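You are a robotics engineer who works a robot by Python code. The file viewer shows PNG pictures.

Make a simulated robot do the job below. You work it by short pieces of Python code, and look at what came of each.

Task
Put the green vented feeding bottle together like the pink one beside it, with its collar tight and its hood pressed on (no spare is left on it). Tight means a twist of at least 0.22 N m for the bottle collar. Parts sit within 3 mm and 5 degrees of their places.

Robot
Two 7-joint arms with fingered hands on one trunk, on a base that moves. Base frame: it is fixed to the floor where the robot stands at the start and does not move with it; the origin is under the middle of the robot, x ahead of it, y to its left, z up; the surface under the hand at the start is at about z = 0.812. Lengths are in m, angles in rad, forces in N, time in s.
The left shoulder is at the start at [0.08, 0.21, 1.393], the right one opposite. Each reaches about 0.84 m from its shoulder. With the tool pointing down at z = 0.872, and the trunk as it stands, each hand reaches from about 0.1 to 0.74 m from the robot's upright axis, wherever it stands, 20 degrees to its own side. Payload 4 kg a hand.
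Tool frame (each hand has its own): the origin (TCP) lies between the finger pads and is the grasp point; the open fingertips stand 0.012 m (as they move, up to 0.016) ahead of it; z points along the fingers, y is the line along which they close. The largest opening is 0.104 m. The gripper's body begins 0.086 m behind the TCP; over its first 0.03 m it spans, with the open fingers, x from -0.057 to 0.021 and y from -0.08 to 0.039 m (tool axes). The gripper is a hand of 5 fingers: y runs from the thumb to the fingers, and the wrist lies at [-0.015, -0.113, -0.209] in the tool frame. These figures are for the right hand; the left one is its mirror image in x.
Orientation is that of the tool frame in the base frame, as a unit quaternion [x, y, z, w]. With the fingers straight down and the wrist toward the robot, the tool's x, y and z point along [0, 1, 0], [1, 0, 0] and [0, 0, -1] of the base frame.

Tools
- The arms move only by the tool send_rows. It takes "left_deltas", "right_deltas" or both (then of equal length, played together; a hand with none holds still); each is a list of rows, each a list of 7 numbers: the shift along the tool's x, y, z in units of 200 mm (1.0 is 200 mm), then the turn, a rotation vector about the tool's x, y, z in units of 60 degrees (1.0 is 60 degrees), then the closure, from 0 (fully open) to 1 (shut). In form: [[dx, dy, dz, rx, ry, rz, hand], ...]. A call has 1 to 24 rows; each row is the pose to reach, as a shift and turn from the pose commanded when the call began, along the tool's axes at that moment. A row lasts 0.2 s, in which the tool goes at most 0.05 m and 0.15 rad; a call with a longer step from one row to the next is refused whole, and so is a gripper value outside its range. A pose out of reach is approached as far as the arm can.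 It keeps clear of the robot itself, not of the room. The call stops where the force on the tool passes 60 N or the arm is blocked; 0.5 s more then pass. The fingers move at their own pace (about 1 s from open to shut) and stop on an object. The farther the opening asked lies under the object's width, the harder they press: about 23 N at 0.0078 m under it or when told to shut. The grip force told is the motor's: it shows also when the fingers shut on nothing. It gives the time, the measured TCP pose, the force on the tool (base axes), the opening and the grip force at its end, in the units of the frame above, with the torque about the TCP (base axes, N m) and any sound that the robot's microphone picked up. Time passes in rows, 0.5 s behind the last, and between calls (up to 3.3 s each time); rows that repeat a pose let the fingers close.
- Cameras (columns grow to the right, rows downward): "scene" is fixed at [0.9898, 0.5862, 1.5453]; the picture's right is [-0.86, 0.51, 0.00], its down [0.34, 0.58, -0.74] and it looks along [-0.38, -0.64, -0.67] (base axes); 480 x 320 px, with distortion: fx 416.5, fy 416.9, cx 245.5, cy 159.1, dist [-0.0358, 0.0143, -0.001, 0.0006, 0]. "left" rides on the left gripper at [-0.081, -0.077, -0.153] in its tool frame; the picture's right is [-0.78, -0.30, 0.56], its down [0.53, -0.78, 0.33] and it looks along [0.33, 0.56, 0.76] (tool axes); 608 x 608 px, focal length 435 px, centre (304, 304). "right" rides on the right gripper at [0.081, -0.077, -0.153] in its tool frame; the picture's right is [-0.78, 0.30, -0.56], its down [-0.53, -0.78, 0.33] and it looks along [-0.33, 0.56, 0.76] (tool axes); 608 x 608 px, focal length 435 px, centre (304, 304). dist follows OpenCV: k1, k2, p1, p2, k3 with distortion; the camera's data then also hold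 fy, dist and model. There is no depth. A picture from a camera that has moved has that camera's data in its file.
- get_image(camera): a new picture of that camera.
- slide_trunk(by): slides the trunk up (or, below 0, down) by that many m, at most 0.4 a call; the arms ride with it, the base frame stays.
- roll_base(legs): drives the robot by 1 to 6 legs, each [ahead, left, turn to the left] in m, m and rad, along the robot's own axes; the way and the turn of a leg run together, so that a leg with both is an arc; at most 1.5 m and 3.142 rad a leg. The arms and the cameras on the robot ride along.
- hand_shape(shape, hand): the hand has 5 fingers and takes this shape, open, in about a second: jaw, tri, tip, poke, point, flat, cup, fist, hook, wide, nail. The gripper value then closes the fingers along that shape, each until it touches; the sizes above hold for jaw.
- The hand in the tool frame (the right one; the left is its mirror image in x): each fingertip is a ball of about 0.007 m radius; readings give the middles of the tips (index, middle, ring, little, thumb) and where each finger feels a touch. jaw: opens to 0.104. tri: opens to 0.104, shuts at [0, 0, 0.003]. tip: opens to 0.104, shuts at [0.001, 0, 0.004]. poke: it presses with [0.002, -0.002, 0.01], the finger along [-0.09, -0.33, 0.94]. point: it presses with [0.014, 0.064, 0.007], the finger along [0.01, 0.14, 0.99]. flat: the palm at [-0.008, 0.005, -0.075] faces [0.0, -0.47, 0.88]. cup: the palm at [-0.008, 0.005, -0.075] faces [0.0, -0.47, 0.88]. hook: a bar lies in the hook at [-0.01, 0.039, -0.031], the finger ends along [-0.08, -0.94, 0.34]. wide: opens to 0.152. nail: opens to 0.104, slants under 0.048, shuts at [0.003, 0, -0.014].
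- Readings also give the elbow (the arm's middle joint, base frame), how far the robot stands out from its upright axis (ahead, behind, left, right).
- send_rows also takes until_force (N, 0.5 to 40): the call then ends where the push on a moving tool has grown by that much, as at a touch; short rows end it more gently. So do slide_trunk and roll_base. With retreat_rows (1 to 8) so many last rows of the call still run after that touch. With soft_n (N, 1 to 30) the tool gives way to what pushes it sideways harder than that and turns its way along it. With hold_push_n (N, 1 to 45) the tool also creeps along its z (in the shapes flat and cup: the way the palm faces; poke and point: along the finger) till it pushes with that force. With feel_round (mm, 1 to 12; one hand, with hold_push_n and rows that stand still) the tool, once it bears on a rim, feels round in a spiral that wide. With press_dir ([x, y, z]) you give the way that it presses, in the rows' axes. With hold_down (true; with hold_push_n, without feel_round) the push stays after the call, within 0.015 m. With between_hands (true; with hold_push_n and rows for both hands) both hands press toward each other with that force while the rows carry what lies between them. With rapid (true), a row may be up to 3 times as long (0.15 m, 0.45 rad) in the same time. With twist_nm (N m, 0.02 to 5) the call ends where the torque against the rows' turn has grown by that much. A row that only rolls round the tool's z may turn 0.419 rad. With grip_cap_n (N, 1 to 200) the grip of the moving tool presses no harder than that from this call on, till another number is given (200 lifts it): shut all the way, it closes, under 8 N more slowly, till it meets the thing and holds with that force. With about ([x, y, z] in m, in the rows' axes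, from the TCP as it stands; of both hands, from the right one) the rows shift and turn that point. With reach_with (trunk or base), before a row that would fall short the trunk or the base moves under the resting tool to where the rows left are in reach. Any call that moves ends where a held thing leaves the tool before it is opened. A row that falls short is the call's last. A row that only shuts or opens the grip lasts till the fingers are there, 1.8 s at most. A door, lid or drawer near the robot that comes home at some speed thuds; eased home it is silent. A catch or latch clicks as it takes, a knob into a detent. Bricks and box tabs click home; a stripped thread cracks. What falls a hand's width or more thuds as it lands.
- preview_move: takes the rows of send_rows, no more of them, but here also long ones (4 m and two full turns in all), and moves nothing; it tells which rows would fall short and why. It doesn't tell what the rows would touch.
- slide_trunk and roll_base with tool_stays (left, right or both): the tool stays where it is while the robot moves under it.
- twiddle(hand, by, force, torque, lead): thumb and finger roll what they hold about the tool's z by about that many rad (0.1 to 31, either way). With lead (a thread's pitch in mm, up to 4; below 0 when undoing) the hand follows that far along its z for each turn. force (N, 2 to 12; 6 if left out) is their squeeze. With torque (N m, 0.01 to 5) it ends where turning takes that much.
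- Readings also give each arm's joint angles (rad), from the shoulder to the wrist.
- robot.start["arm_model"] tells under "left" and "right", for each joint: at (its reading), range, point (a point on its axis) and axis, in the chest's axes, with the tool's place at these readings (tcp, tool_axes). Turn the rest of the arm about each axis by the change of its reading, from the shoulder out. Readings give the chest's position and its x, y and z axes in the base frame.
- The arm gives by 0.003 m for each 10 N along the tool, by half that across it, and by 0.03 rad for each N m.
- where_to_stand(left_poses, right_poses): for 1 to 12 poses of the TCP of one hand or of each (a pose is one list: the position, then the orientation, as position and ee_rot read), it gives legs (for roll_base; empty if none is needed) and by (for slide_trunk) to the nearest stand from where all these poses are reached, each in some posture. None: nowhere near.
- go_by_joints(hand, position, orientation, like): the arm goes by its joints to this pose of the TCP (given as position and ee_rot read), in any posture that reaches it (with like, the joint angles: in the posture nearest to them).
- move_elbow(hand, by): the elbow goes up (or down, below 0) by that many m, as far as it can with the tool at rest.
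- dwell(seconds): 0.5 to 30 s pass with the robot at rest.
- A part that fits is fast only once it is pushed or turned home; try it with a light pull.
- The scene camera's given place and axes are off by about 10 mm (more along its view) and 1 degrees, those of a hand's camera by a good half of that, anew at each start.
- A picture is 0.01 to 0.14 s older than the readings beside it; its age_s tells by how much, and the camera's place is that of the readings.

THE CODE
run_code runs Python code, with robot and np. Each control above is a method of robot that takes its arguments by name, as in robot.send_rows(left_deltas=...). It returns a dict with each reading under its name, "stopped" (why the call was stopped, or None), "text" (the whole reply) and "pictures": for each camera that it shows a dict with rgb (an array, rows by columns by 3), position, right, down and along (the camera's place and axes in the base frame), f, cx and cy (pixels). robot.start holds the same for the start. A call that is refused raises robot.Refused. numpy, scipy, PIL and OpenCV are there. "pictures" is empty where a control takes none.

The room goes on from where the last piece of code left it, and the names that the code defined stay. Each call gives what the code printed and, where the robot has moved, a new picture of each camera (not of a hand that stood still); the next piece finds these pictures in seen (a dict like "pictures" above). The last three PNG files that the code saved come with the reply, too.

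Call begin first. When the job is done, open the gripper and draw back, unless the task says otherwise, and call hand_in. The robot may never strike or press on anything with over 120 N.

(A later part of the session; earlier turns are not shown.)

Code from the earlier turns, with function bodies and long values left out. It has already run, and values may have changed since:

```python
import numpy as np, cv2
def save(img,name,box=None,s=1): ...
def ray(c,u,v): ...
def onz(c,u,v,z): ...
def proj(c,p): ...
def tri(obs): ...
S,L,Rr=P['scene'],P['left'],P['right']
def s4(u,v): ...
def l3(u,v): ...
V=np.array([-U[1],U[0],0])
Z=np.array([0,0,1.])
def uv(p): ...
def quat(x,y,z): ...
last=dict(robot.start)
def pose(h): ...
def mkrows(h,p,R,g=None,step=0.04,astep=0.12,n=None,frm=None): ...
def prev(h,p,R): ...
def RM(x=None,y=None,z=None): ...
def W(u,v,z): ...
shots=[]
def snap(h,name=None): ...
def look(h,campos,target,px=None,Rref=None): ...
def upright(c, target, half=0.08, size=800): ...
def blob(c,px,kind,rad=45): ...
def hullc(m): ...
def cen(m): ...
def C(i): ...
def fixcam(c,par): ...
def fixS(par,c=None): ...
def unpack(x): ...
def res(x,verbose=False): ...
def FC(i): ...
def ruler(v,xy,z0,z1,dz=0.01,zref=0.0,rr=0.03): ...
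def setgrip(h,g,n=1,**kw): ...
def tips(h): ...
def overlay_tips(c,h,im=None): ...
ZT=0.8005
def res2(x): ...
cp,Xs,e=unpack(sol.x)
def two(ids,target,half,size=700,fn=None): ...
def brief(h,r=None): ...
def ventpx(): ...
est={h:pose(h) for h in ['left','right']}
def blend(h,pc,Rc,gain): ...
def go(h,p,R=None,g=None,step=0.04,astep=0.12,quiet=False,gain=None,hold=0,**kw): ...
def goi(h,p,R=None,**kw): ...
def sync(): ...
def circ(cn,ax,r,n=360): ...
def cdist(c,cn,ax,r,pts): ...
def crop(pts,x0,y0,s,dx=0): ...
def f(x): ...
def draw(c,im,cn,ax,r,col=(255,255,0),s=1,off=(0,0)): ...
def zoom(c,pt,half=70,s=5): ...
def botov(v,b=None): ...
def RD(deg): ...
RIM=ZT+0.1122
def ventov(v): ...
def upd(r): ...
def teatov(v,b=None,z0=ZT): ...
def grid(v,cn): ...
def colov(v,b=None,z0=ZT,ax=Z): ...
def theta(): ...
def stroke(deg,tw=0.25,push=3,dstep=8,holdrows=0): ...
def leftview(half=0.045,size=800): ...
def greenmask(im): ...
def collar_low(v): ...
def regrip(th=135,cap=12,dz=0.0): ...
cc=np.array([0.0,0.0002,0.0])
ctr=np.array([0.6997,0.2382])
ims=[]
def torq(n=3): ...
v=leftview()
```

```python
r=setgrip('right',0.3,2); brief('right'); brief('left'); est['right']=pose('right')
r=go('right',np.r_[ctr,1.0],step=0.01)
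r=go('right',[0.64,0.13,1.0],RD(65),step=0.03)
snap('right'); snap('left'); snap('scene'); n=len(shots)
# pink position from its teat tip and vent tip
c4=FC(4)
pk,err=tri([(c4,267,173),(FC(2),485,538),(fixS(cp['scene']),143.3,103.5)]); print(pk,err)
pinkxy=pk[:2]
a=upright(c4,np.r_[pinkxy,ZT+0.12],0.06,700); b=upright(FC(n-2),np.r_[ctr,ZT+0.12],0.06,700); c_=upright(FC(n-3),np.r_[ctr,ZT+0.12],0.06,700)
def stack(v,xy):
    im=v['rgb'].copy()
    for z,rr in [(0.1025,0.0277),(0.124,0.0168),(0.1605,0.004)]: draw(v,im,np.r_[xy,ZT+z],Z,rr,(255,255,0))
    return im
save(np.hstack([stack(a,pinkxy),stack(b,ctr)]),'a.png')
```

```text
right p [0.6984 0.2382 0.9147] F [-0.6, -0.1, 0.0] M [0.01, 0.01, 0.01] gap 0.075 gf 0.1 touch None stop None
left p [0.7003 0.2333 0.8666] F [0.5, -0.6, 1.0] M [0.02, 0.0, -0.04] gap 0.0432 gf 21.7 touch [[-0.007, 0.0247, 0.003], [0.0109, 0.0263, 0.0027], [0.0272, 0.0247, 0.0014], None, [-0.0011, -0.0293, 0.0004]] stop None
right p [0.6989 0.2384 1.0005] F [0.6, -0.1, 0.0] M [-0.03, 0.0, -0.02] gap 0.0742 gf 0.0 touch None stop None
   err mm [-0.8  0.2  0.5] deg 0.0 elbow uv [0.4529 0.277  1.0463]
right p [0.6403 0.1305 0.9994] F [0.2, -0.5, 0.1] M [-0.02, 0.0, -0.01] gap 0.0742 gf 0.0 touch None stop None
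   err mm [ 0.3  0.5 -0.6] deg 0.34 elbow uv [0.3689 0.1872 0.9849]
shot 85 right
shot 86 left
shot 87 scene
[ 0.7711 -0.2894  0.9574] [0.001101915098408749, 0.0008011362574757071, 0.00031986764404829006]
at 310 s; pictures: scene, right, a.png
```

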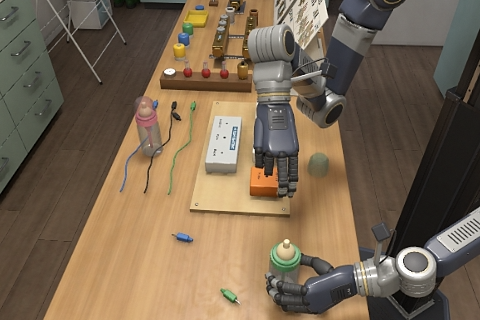

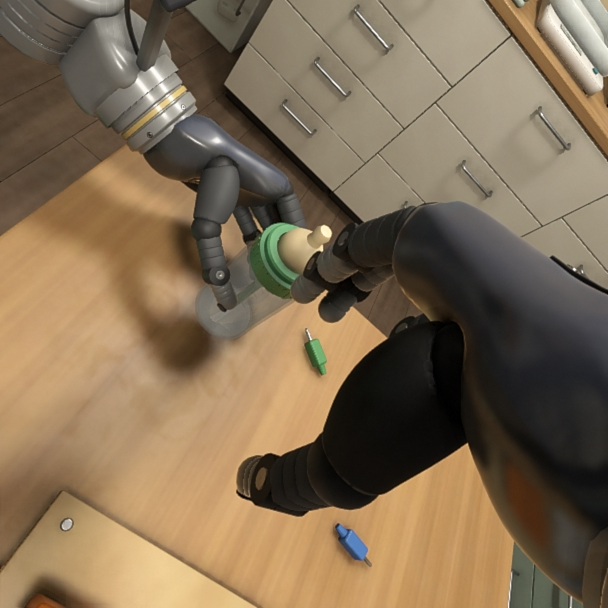

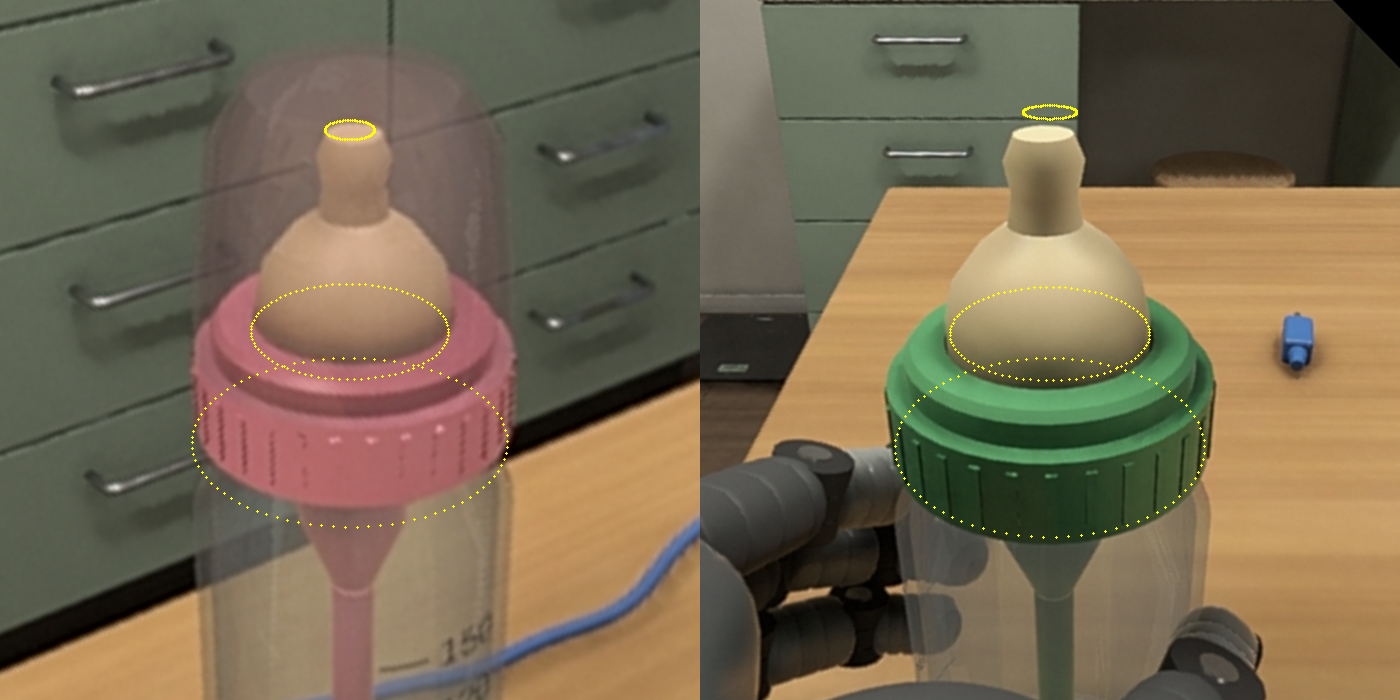

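```python
hood=np.array([0.435,0.008])
for th in [40,65,90,120]: print(th,prev('right',np.r_[hood,0.93],RD(th)).split('\n')[0],'|',prev('right',np.r_[hood,0.83],RD(th)).split('\n')[0])
r=go('right',[0.56,0.06,0.96],RD(80),step=0.03); snap('right'); print(r['right_joint angles'])
r=go('right',[0.49,0.02,0.92],RD(90),step=0.03); snap('right'); print(r['right_joint angles'])
snap('scene'); n=len(shots)
save(two([n-3,n-2,n-1],np.r_[hood,ZT+0.025],0.06,600,fn=lambda v:ruler(v,hood,0,0.06,zref=ZT)),'a.png')
```

```text
40 every row is in reach | every row is in reach
65 every row is in reach | every row is in reach
90 every row is in reach | every row is in reach
120 every row is in reach | every row is in reach
right p [0.5596 0.0583 0.9591] F [-0.4, 0.3, -0.2] M [-0.02, -0.03, -0.01] gap 0.0742 gf 0.0 touch None stop None
   err mm [-0.4 -1.7 -0.9] deg 0.37 elbow uv [0.298  0.143  0.9702]
shot 88 right
[1.018, 0.127, -0.888, 2.147, 0.848, -2.012, -1.072]
right p [0.4914 0.02   0.9201] F [0.4, 0.9, -0.3] M [0.0, 0.01, 0.01] gap 0.0742 gf 0.0 touch None stop None
   err mm [1.4 0.  0.1] deg 0.16 elbow uv [ 0.33   -0.0605  1.0816]
shot 89 right
[1.859, 0.859, -2.009, 2.183, 1.346, -1.408, -1.148]
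shot 90 scene
at 314 s; pictures: scene, right, a.png
```

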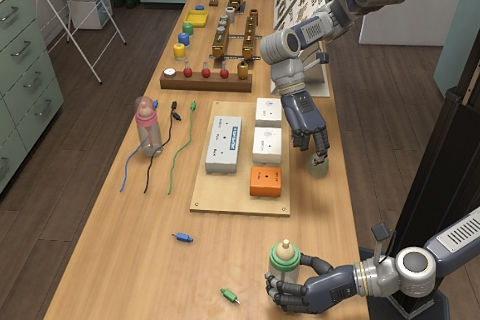

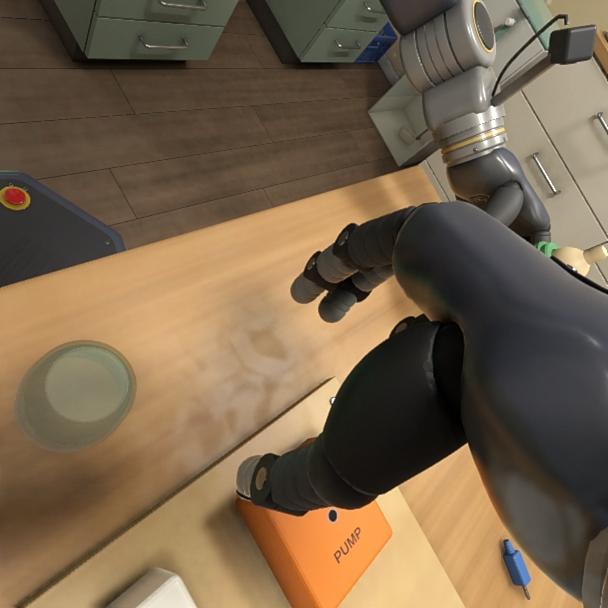

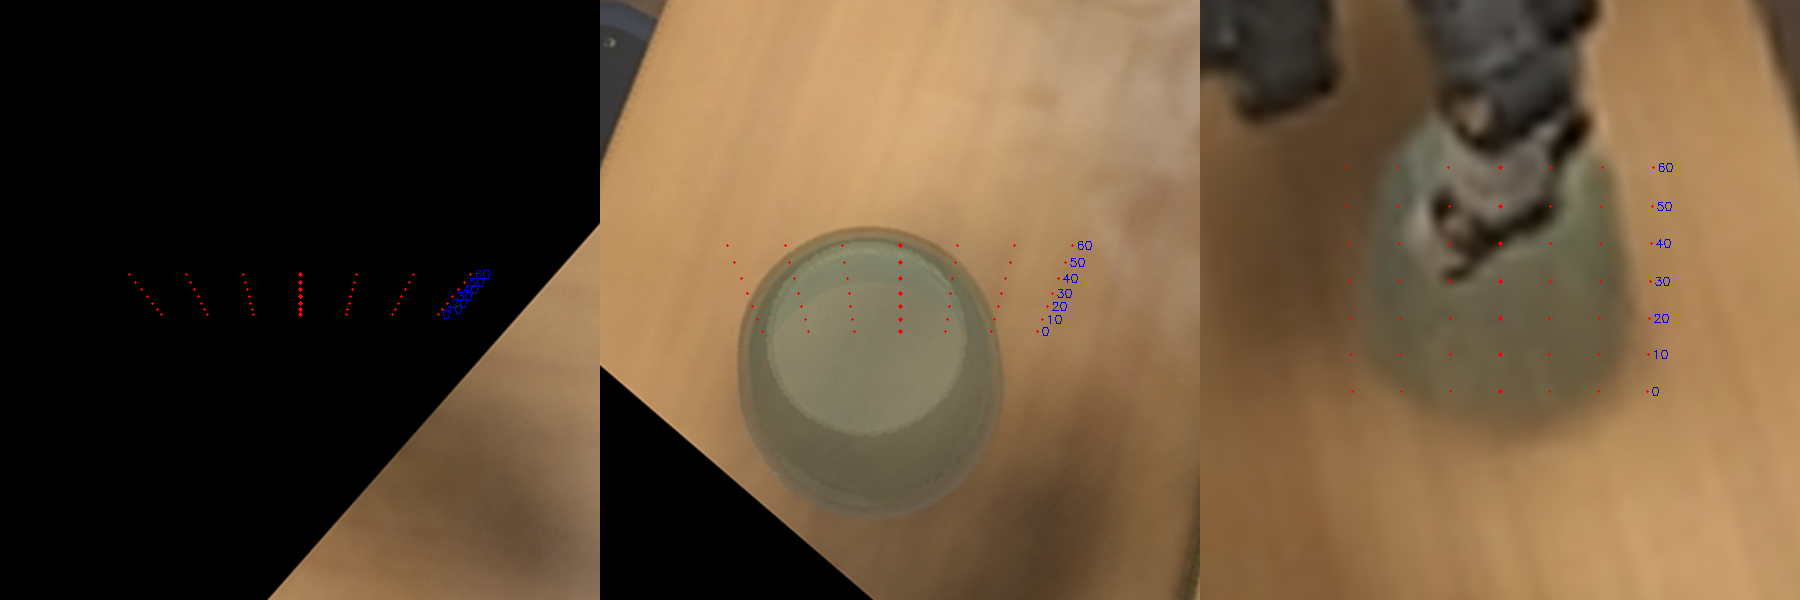

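```python
a=S['rgb'][0:120,240:400]; b=shots[90]['rgb'][0:120,240:400]; c_=shots[87]['rgb'][0:120,240:400]
save(np.vstack([np.hstack([a,b]),np.hstack([c_,np.clip(np.abs(a.astype(int)-b)*3,0,255).astype(np.uint8)])]),'a.png',None,5)
print(last['right_elbow'],last['right_joint angles'])
for v_ in [-0.09,-0.10,-0.11,-0.12]:
    o,d=ray(fixS(cp['scene']),328,17); t=(v_-o@V)/(d@V); print(uv(o+t*d))
for px in [(271,93),(329,96)]: print(uv(onz(fixS(cp['scene']),*px,ZT)))
```

```text
[0.2438, -0.2305, 1.0816] [1.859, 0.859, -2.009, 2.183, 1.346, -1.408, -1.148]
[ 0.3379 -0.09    1.0792]
[ 0.3364 -0.1     1.075 ]
[ 0.3348 -0.11    1.0708]
[ 0.3333 -0.12    1.0666]
[ 0.4813 -0.132   0.8005]
[ 0.2932 -0.1267  0.8005]
at 314 s; pictures: a.png
```

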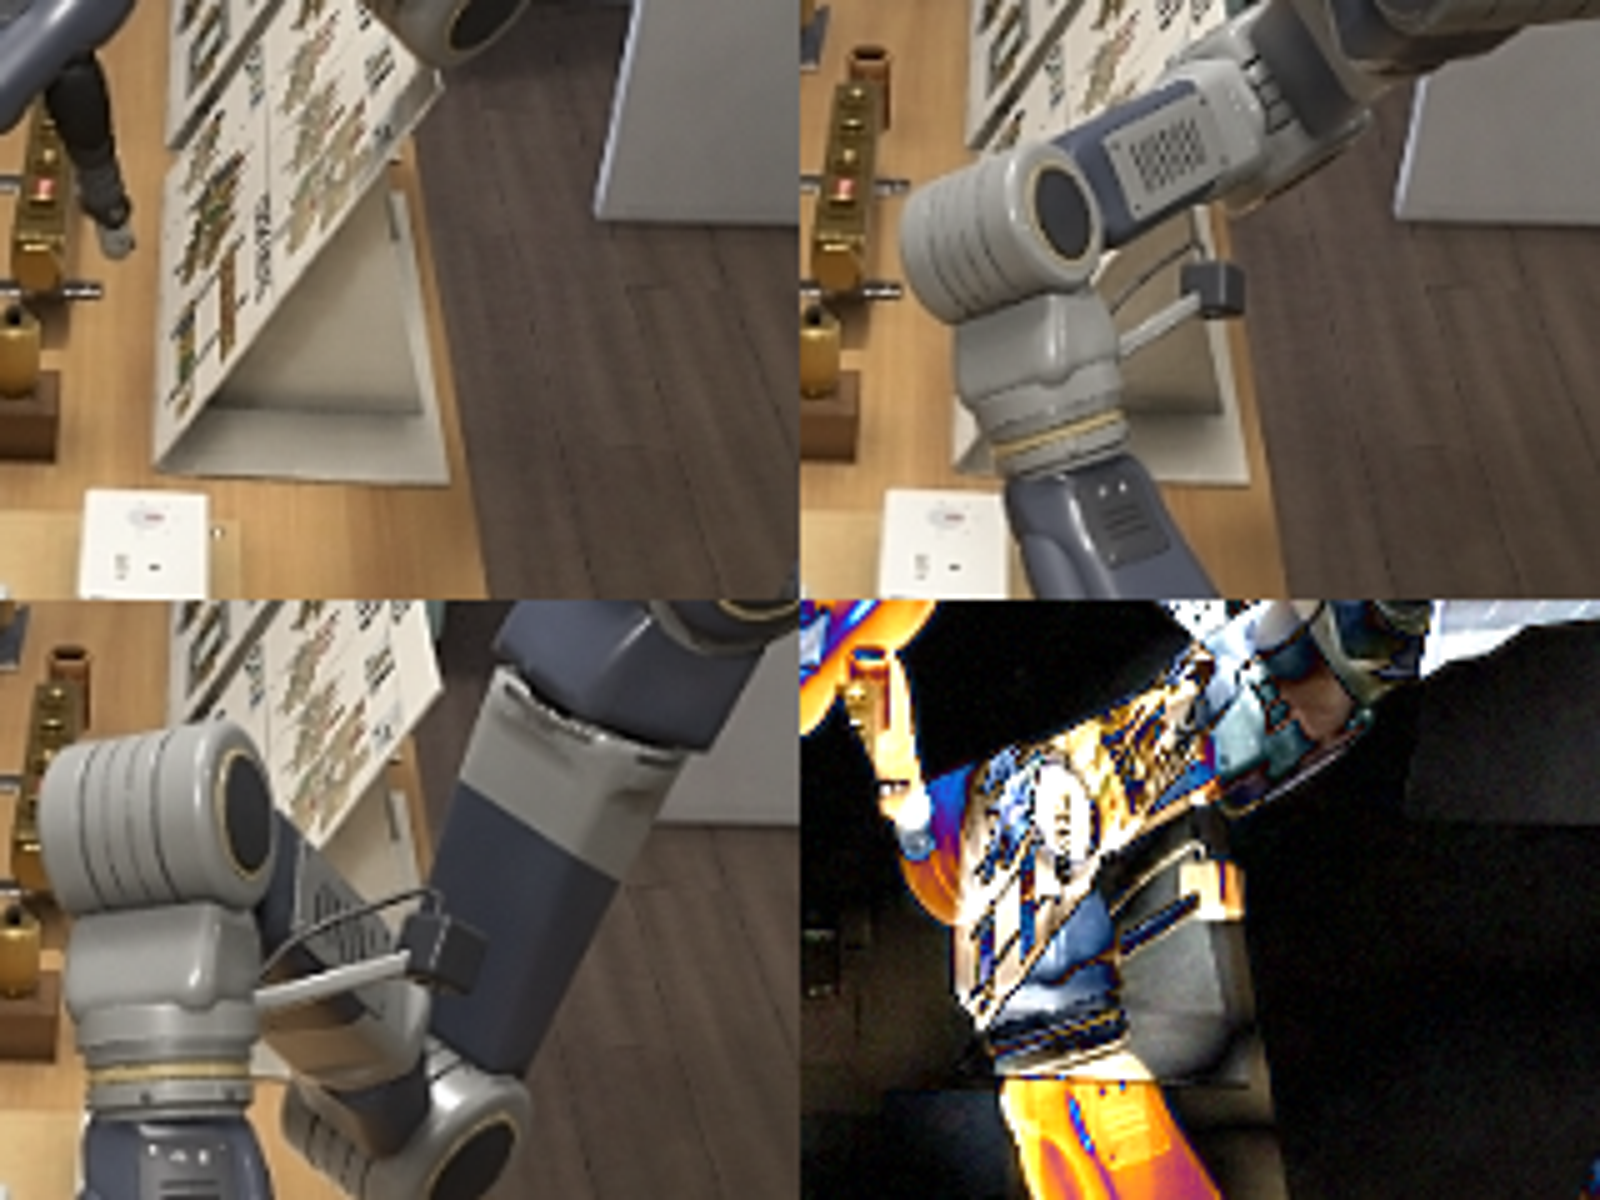

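```python
r=setgrip('left',0.33,2); r=setgrip('left',0.05,1); brief('left')
r=upd(robot.slide_trunk(by=0.12,tool_stays='left')); sync(); brief('left'); brief('right'); print(uv(np.array(r['right_elbow'])),r['chest position'])
snap('scene'); snap('right'); snap('left'); n=len(shots)
a=S['rgb'][0:120,240:400]; b=shots[n-3]['rgb'][0:120,240:400]
save(np.hstack([a,b]),'a.png',None,4)
```

```text
left p [0.7001 0.2326 0.8665] F [0.6, 0.1, 0.0] M [-0.02, 0.02, -0.02] gap 0.0942 gf 0.0 touch None stop None
left p [0.7011 0.232  0.8659] F [-0.1, 0.1, -0.5] M [-0.02, -0.02, 0.04] gap 0.0942 gf 0.1 touch None stop None
right p [0.4905 0.0199 1.0384] F [0.0, 0.6, 0.3] M [-0.04, -0.02, 0.02] gap 0.0742 gf 0.1 touch None stop None
[ 0.3339 -0.0636  1.1998] [0.2499, 0.1947, 1.3877]
shot 91 scene
shot 92 right
shot 93 left
at 323 s; pictures: scene, right, left, a.png
```

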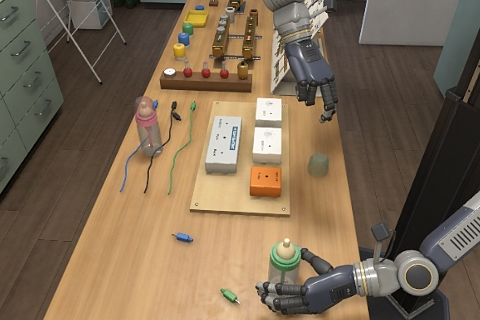

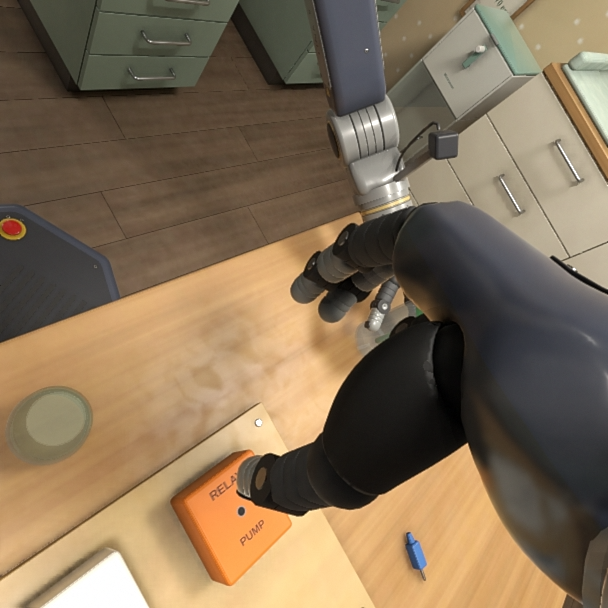

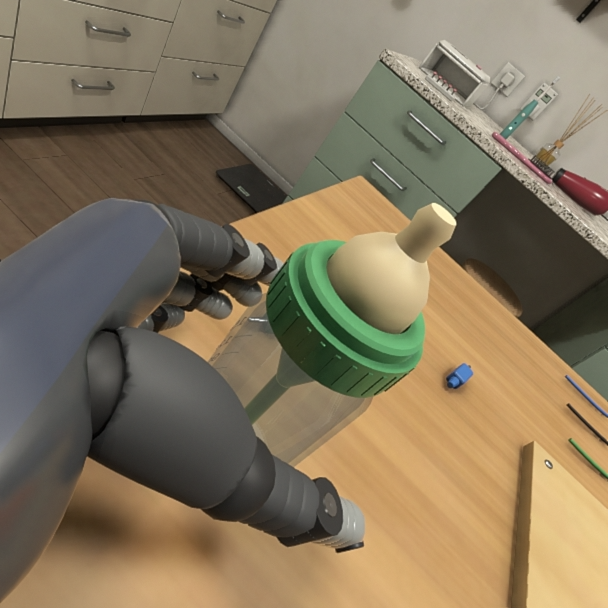

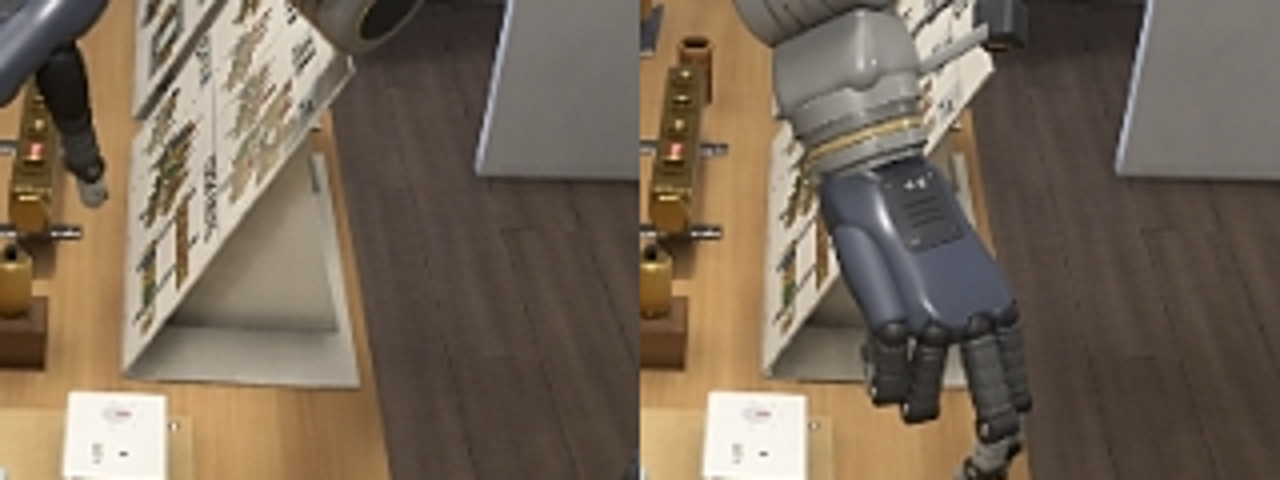

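```python
hood=np.array([0.425,0.004])
r=go('right',[0.47,0.02,0.97],RD(75),step=0.025); print(r['right_joint angles'])
r=goi('right',np.r_[hood+[0.01,0.005],0.92],RD(60),step=0.02); print(r['right_joint angles'])
snap('right'); n=len(shots)
def hoodov(v,b=None,z0=ZT,ax=Z):
    b=hood if b is None else b
    im=v['rgb'].copy()
    for z,rr in [(0.0,0.0265),(0.052,0.018)]: draw(v,im,np.r_[b,z0]+ax*z,ax,rr,(255,0,0))
    return im
vs=[upright(FC(i),np.r_[hood,ZT+0.025],0.05,600) for i in [89,n-1,91]]
save(np.hstack([hoodov(v) for v in vs]),'a.png')
```

```text
right p [0.4714 0.0188 0.9708] F [-0.6, 0.1, 0.0] M [-0.01, 0.02, 0.0] gap 0.0742 gf 0.0 touch None stop None
   err mm [ 1.4 -1.2  0.8] deg 0.45 elbow uv [ 0.3442 -0.1032  1.2721]
[1.862, 1.114, -2.438, 2.108, 1.258, -0.757, -1.019]
  ** right hand out of reach, approached as far as the arm can : row 2 (row 2: joint 1, 3 at its end (1 is at the shoulder); short by 0.01 m and 0.035 rad)
  ** right hand out of reach, approached as far as the arm can : row 1 (row 1: joint 1, 3 at its end (1 is at the shoulder); short by 0.014 m and 0.052 rad)
right p [0.4601 0.0158 0.9517] F [0.2, 0.0, 0.2] M [-0.01, -0.03, 0.01] gap 0.0742 gf 0.0 touch None stop None
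   err mm [25.1  6.8 31.7] deg 9.73 elbow uv [ 0.3497 -0.1058  1.2851]
[1.859, 1.168, -2.555, 2.094, 1.18, -0.583, -0.908]
shot 94 right
at 325 s; pictures: scene, right, a.png
```

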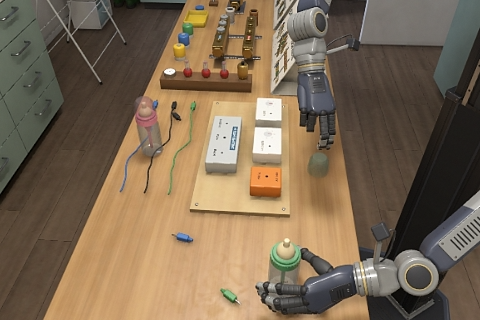

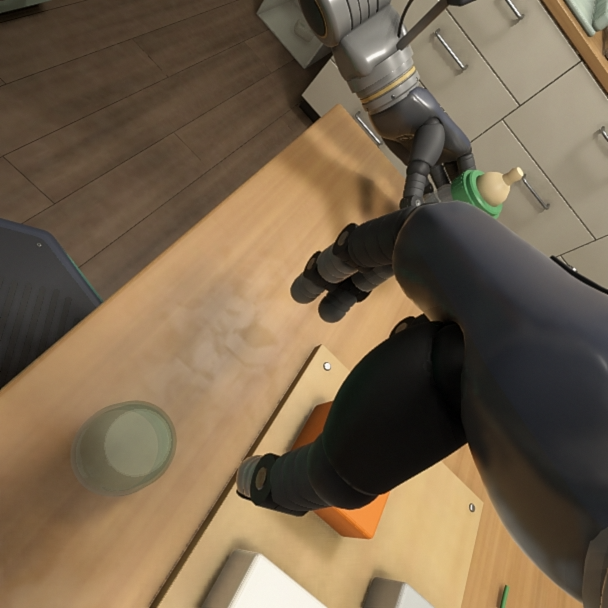

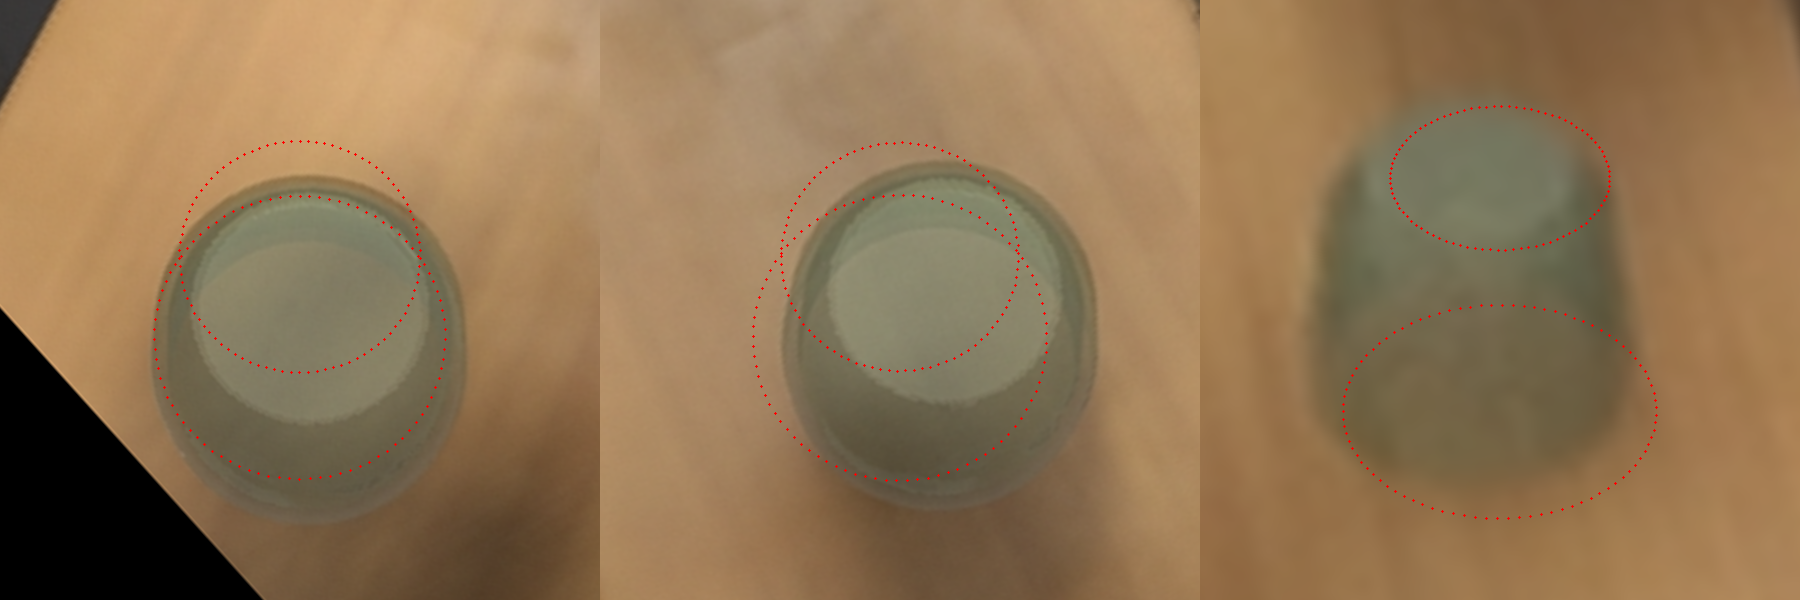

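```python
pt,err=tri([(vs[0],311,310),(vs[1],345,290),(vs[2],272,168)]); print(pt,err,pt[2]-ZT)
print(onz(vs[0],309,382,ZT),onz(vs[1],338,370,ZT))
r=go('right',[0.49,0.03,0.97],RD(75),step=0.02); sync()
r=upd(robot.move_elbow(hand='right',by=-0.15)); sync(); brief('right'); print(uv(np.array(r['right_elbow'])),r['right_joint angles'])
```

```text
[ 0.4247 -0.0039  0.8492] [0.0008048705976926396, 0.0004967907153777279, 0.0007560495661908456] 0.048706228731408285
[ 0.4253 -0.0051  0.8005] [ 0.4228 -0.0053  0.8005]
right p [0.4895 0.0304 0.9697] F [-0.8, 0.3, -0.2] M [-0.01, 0.02, -0.02] gap 0.0742 gf 0.0 touch None stop None
   err mm [-0.5  0.4 -0.3] deg 0.43 elbow uv [ 0.4193 -0.0857  1.3017]
  ** right hand out of reach, approached as far as the arm can : row 1
right p [0.4925 0.0302 0.97  ] F [-0.1, -0.1, 0.1] M [0.01, -0.04, -0.02] gap 0.0742 gf 0.1 touch None stop None
[ 0.3439 -0.0862  1.2439] [1.855, 1.007, -2.372, 2.086, 1.196, -0.853, -0.965]
at 328 s; pictures: scene, right
```

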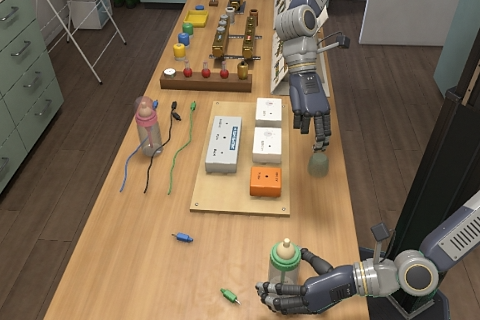

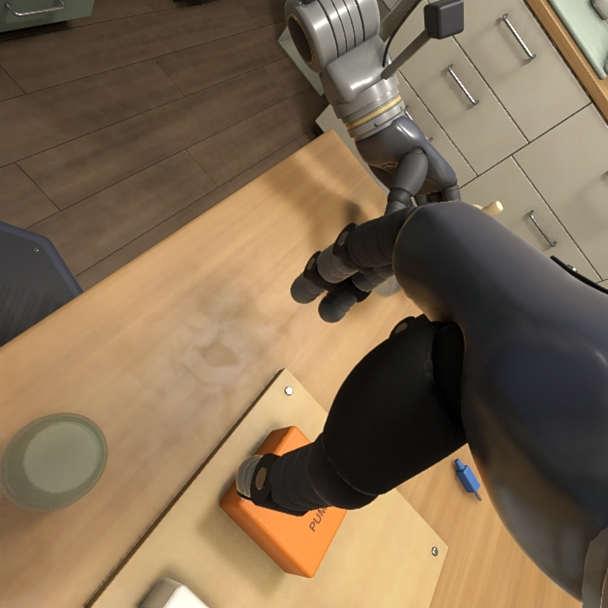

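```python
hood=np.array([0.4245,-0.0043])
r=go('right',[0.66,0.04,1.0],RD(50),step=0.03); print(r['right_joint angles'])
r=upd(robot.move_elbow(hand='right',by=-0.25)); sync(); brief('right'); print(uv(np.array(r['right_elbow'])),r['right_joint angles'])
for th in [30,50,70]: print(th,prev('right',np.r_[hood,0.92],RD(th)).split('\n')[0])
```

```text
right p [0.6584 0.0394 1.0003] F [0.7, -0.1, -0.3] M [0.02, 0.01, -0.01] gap 0.0742 gf 0.2 touch None stop None
   err mm [-1.6 -0.6  0.3] deg 0.27 elbow uv [ 0.4389 -0.0116  1.2053]
[1.333, 0.89, -1.862, 1.868, 1.007, -0.916, -0.281]
  ** right hand out of reach, approached as far as the arm can : row 1
right p [0.6576 0.0383 1.0022] F [0.2, -0.5, -0.6] M [-0.05, -0.04, 0.0] gap 0.0742 gf 0.1 touch None stop None
[0.2875 0.144  1.0907] [1.026, 0.08, -0.918, 1.868, 0.585, -1.517, -0.881]
30 every row is in reach
50 every row is in reach
70 every row is in reach
at 332 s; pictures: scene, right
```

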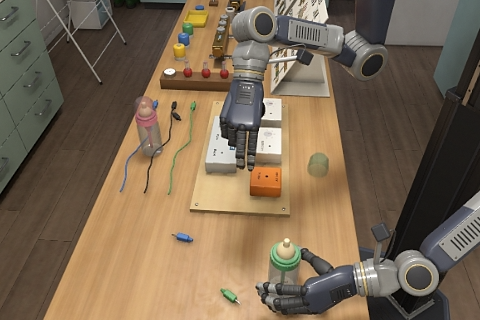

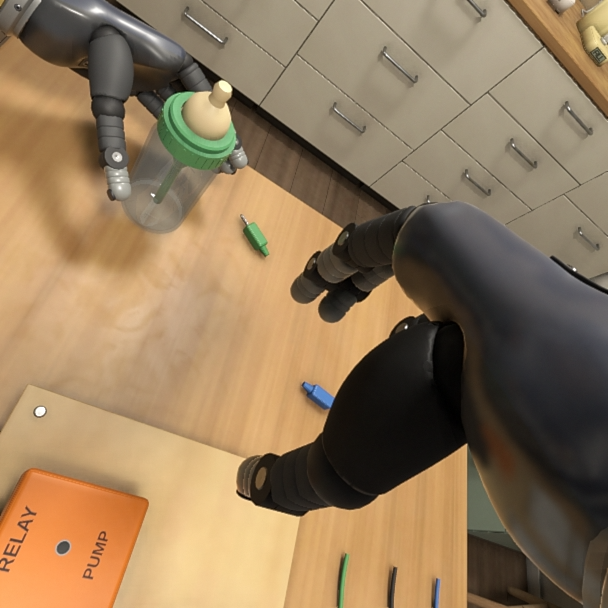

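```python
for p in [[0.56,0.02,0.92],[0.48,0.005,0.905],np.r_[hood,0.895]]:
    r=go('right',p,RD(55),step=0.02); print(r['right_joint angles'])
    eu=uv(np.array(r['right_elbow']))
    if r['stopped'] or (eu[1]<0.0 and eu[2]<1.15): break
snap('right'); snap('scene'); n=len(shots)
def hoodov(v,b=None,z0=ZT,ax=Z):
    b=hood if b is None else b
    im=v['rgb'].copy()
    for z,rr in [(0.0,0.0265),(0.050,0.018)]: draw(v,im,np.r_[b,z0]+ax*z,ax,rr,(255,0,0))
    return im
save(two([n-2,n-1],np.r_[hood,ZT+0.025],0.05,700,fn=hoodov),'a.png')
```

```text
right p [0.5596 0.0209 0.9189] F [1.0, -0.6, 0.6] M [-0.02, 0.0, -0.02] gap 0.0742 gf 0.0 touch None stop None
   err mm [-0.4  0.9 -1.1] deg 0.13 elbow uv [0.1668 0.2255 1.1157]
[1.103, -0.377, -0.52, 1.871, 0.461, -1.546, -1.588]
right p [0.4802 0.0062 0.9042] F [-0.2, 0.2, 0.0] M [-0.01, 0.0, 0.01] gap 0.0742 gf 0.0 touch None stop None
   err mm [ 0.2  1.2 -0.8] deg 0.06 elbow uv [0.1259 0.2489 1.1492]
[1.073, -0.557, -0.192, 1.946, 0.515, -1.597, -1.899]
right p [ 0.4245 -0.0042  0.8951] F [-0.5, -0.4, 0.5] M [0.02, 0.03, -0.02] gap 0.0742 gf 0.1 touch None stop None
   err mm [0.  0.1 0.1] deg 0.34 elbow uv [0.1163 0.2693 1.1612]
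[1.129, -0.637, 0.002, 1.95, 0.557, -1.655, -2.143]
shot 95 right
shot 96 scene
at 337 s; pictures: scene, right, a.png
```

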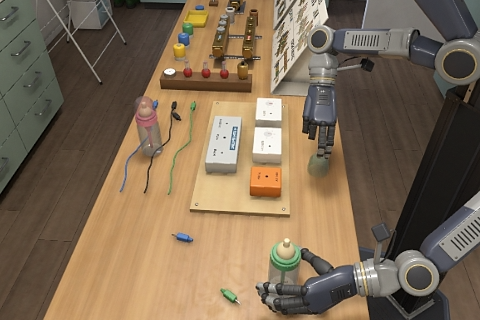

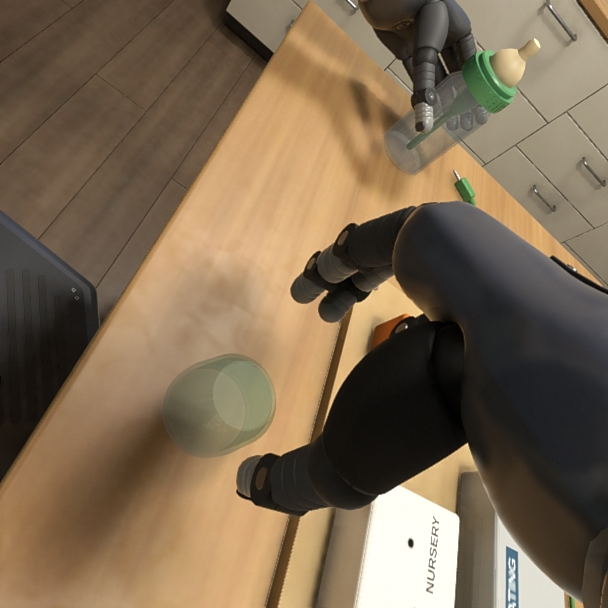

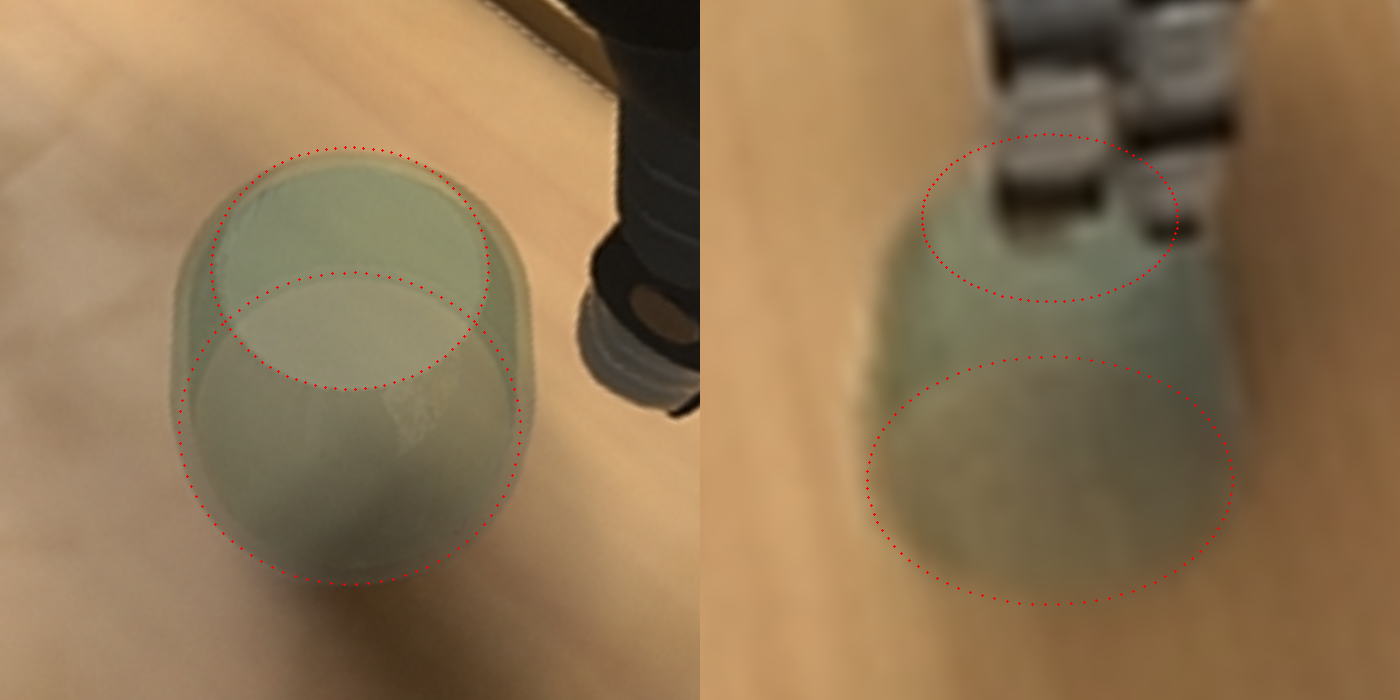

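```python
r=go('right',np.r_[hood,0.855],RD(55),step=0.008,g=0.27)
snap('right'); n=len(shots); a=two([n-1],np.r_[hood,ZT+0.025],0.055,600,fn=lambda v:overlay_tips(v,'right',hoodov(v)))
r=go('right',np.r_[hood,ZT+0.0245],RD(55),step=0.004,until_force=2.5)
snap('right'); n=len(shots); b=two([n-1],np.r_[hood,ZT+0.025],0.055,600,fn=lambda v:overlay_tips(v,'right',hoodov(v)))
save(np.hstack([a,b]),'a.png')
```

```text
right p [ 0.4249 -0.0041  0.8552] F [0.3, 0.1, 0.6] M [-0.01, 0.04, 0.03] gap 0.0775 gf 0.0 touch None stop None
   err mm [0.4 0.2 0.2] deg 0.2 elbow uv [0.1234 0.2608 1.1538]
shot 97 right
right p [ 0.4252 -0.0047  0.8254] F [0.8, 0.0, 0.2] M [-0.01, -0.02, 0.0] gap 0.0775 gf 0.1 touch None stop None
   err mm [ 0.7 -0.4  0.4] deg 0.28 elbow uv [0.131  0.2584 1.148 ]
shot 98 right
at 341 s; pictures: scene, right, a.png
```

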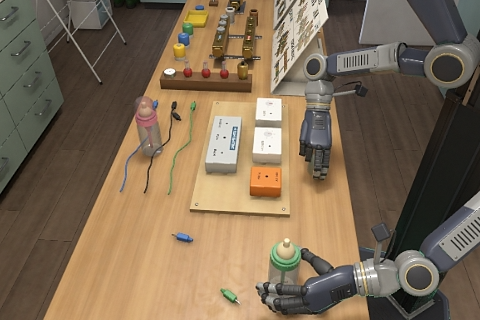

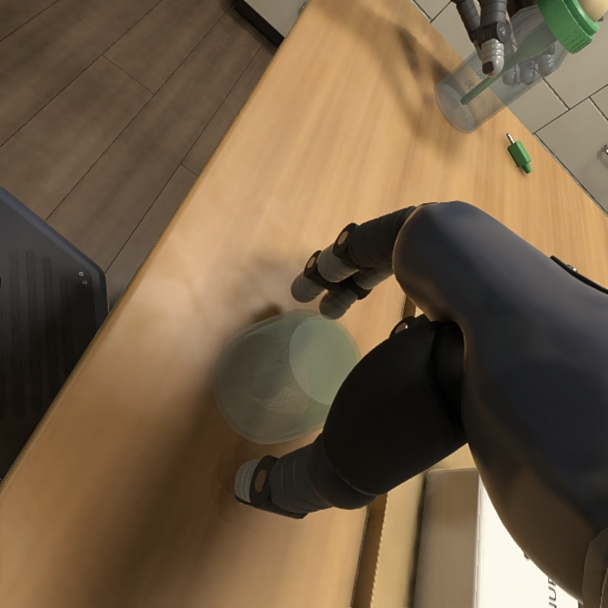

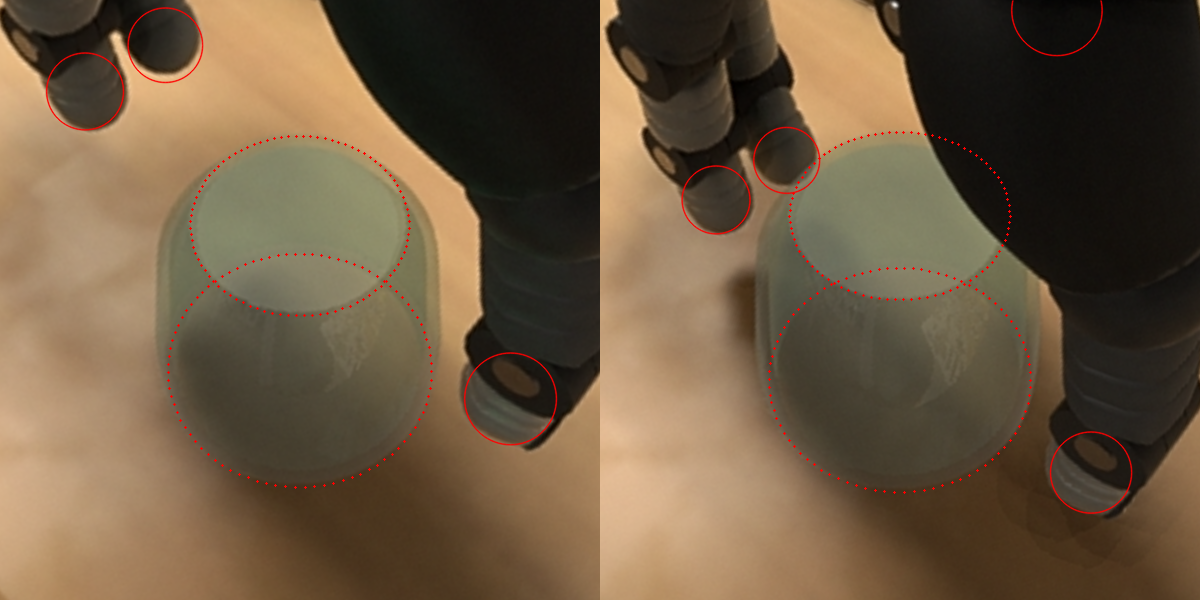

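```python
r=setgrip('right',1.0,5,grip_cap_n=6); brief('right')
r=setgrip('right',1.0,2,grip_cap_n=12); brief('right')
p,R=est['right']
r=go('right',p+Z*0.075,R,step=0.008)
snap('right'); n=len(shots); p,R=pose('right')
a=two([n-1],p,0.055,700,fn=lambda v:overlay_tips(v,'right',hoodov(v,p[:2],p[2]-0.0245)))
snap('left'); n=len(shots)
b=two([n-1],np.r_[ctr,ZT+0.10],0.07,700,fn=lambda v:overlay_tips(v,'left',stack(v,ctr)))
save(np.hstack([a,b]),'a.png'); brief('left')
```

```text
right p [ 0.4253 -0.0045  0.8256] F [-0.6, 0.7, 0.6] M [-0.01, -0.01, 0.03] gap 0.0462 gf 5.9 touch [[0.0071, 0.0235, 0.005], [-0.0084, 0.0227, 0.005], None, None, [-0.0017, -0.028, 0.0037]] stop None
right p [ 0.4252 -0.0046  0.8256] F [0.7, 0.4, -0.1] M [-0.06, 0.01, 0.0] gap 0.0443 gf 11.8 touch [[0.0069, 0.024, 0.0056], [-0.0083, 0.0228, 0.0038], None, None, [-0.0016, -0.0272, 0.0038]] stop None
right p [ 0.4234 -0.0043  0.9009] F [-0.5, 0.0, 0.8] M [-0.01, 0.01, -0.01] gap 0.0441 gf 11.9 touch [[0.0076, 0.0244, 0.0053], [-0.0074, 0.0226, 0.0047], None, None, [-0.0007, -0.0283, 0.0044]] stop None
   err mm [-1.345  0.14   0.76 ] deg 0.18 elbow uv [0.1142 0.2641 1.1612]
shot 99 right
shot 100 left
left p [0.7006 0.2331 0.8673] F [0.0, -0.9, -1.0] M [0.02, -0.01, 0.01] gap 0.0942 gf 0.0 touch None stop None
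at 346 s; pictures: scene, right, a.png
```

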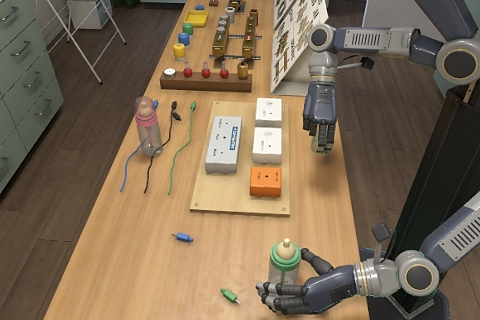

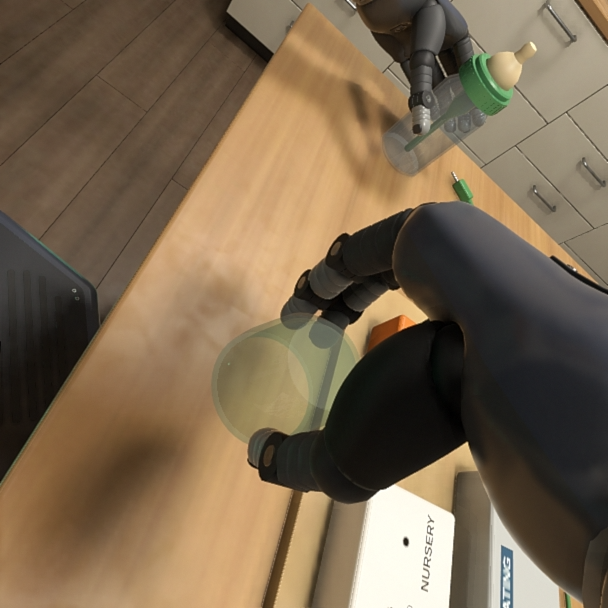

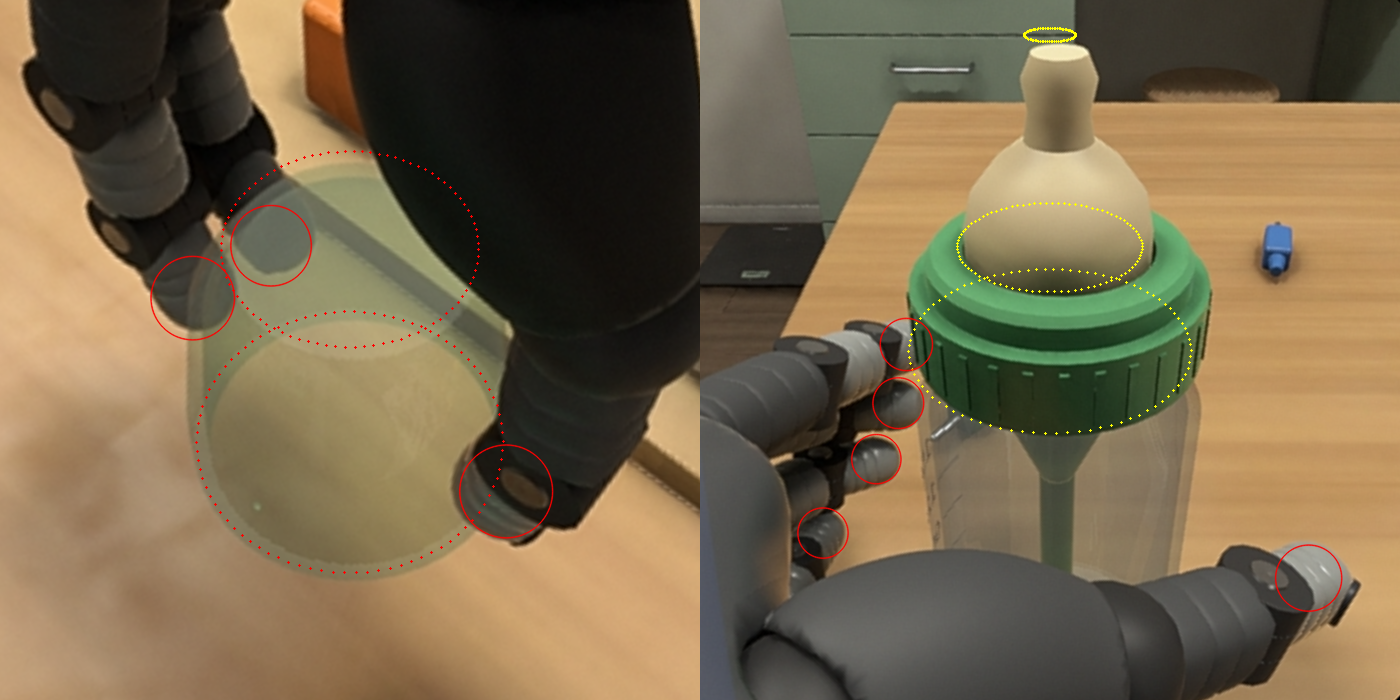

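```python
r=setgrip('left',0.36,1); r=setgrip('left',1.0,4,grip_cap_n=7); brief('left')
r=go('right',[0.54,0.06,0.93],RD(55),step=0.025); print(r['right_joint angles'])
r=go('right',[0.62,0.13,1.005],RD(58),step=0.025); print(r['right_joint angles'])
ctr=np.array([0.6995,0.2362])
r=goi('right',np.r_[ctr+RD(60).apply([0,0.001,0])[:2],1.005],RD(60),step=0.02); print(r['right_joint angles'])
r=go('right',np.r_[ctr+RD(60).apply([0,0.001,0])[:2],ZT+0.124+0.0245+0.012],RD(60),step=0.005,until_force=2.5)
snap('right'); snap('left'); n=len(shots)
save(two([n-2,n-1],np.r_[ctr,ZT+0.14],0.05,800,fn=lambda v:grid(v,np.r_[ctr,ZT+0.14])),'a.png')
```

```text
left p [0.7007 0.2331 0.8673] F [0.7, 0.8, 0.3] M [0.01, 0.0, 0.0] gap 0.0474 gf 6.7 touch [[-0.0057, 0.0228, 0.0035], [0.0113, 0.0251, 0.0013], [0.027, 0.0256, 0.002], [0.0407, 0.0218, -0.0091], [-0.0003, -0.0296, 0.0001]] stop None
right p [0.5402 0.0597 0.9281] F [-0.6, 0.0, -0.3] M [0.01, -0.01, 0.01] gap 0.0441 gf 12.3 touch [[0.0072, 0.0243, 0.0049], [-0.0083, 0.0237, 0.0038], None, None, [-0.001, -0.028, 0.0041]] stop None
   err mm [ 0.2 -0.3 -1.9] deg 0.47 elbow uv [0.1308 0.2598 1.1459]
[1.187, -0.567, -0.592, 1.963, 0.335, -1.524, -1.658]
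right p [0.6209 0.1304 1.0048] F [-0.1, 0.0, 0.2] M [-0.04, -0.02, 0.01] gap 0.0443 gf 11.9 touch [[0.0069, 0.024, 0.0046], [-0.0078, 0.0236, 0.0033], None, None, [0.0002, -0.0277, 0.004]] stop None
   err mm [ 0.9  0.4 -0.2] deg 0.2 elbow uv [0.2014 0.235  1.1084]
[1.459, -0.337, -1.391, 1.948, 0.248, -1.597, -1.098]
right p [0.6991 0.2372 1.0042] F [0.5, -0.4, 0.1] M [-0.01, -0.02, 0.01] gap 0.0443 gf 12.3 touch [[0.0071, 0.0244, 0.0055], [-0.0074, 0.0228, 0.0045], None, None, [-0.0008, -0.0286, 0.0041]] stop None
   err mm [-0.9    0.134 -0.8  ] deg 0.27 elbow uv [0.2089 0.338  1.1565]
[1.85, -0.693, -1.799, 1.56, -0.089, -1.433, -1.152]
right p [0.7008 0.2394 0.9609] F [0.0, 0.2, 0.3] M [-0.02, 0.0, 0.0] gap 0.0443 gf 11.6 touch [[0.0069, 0.0242, 0.0044], [-0.0079, 0.0231, 0.0036], None, None, [-0.0002, -0.0286, 0.0036]] stop None
   err mm [ 0.8    2.334 -0.1  ] deg 0.19 elbow uv [0.2101 0.3286 1.1454]
shot 101 right
shot 102 left
at 358 s; pictures: scene, right, left, a.png
```

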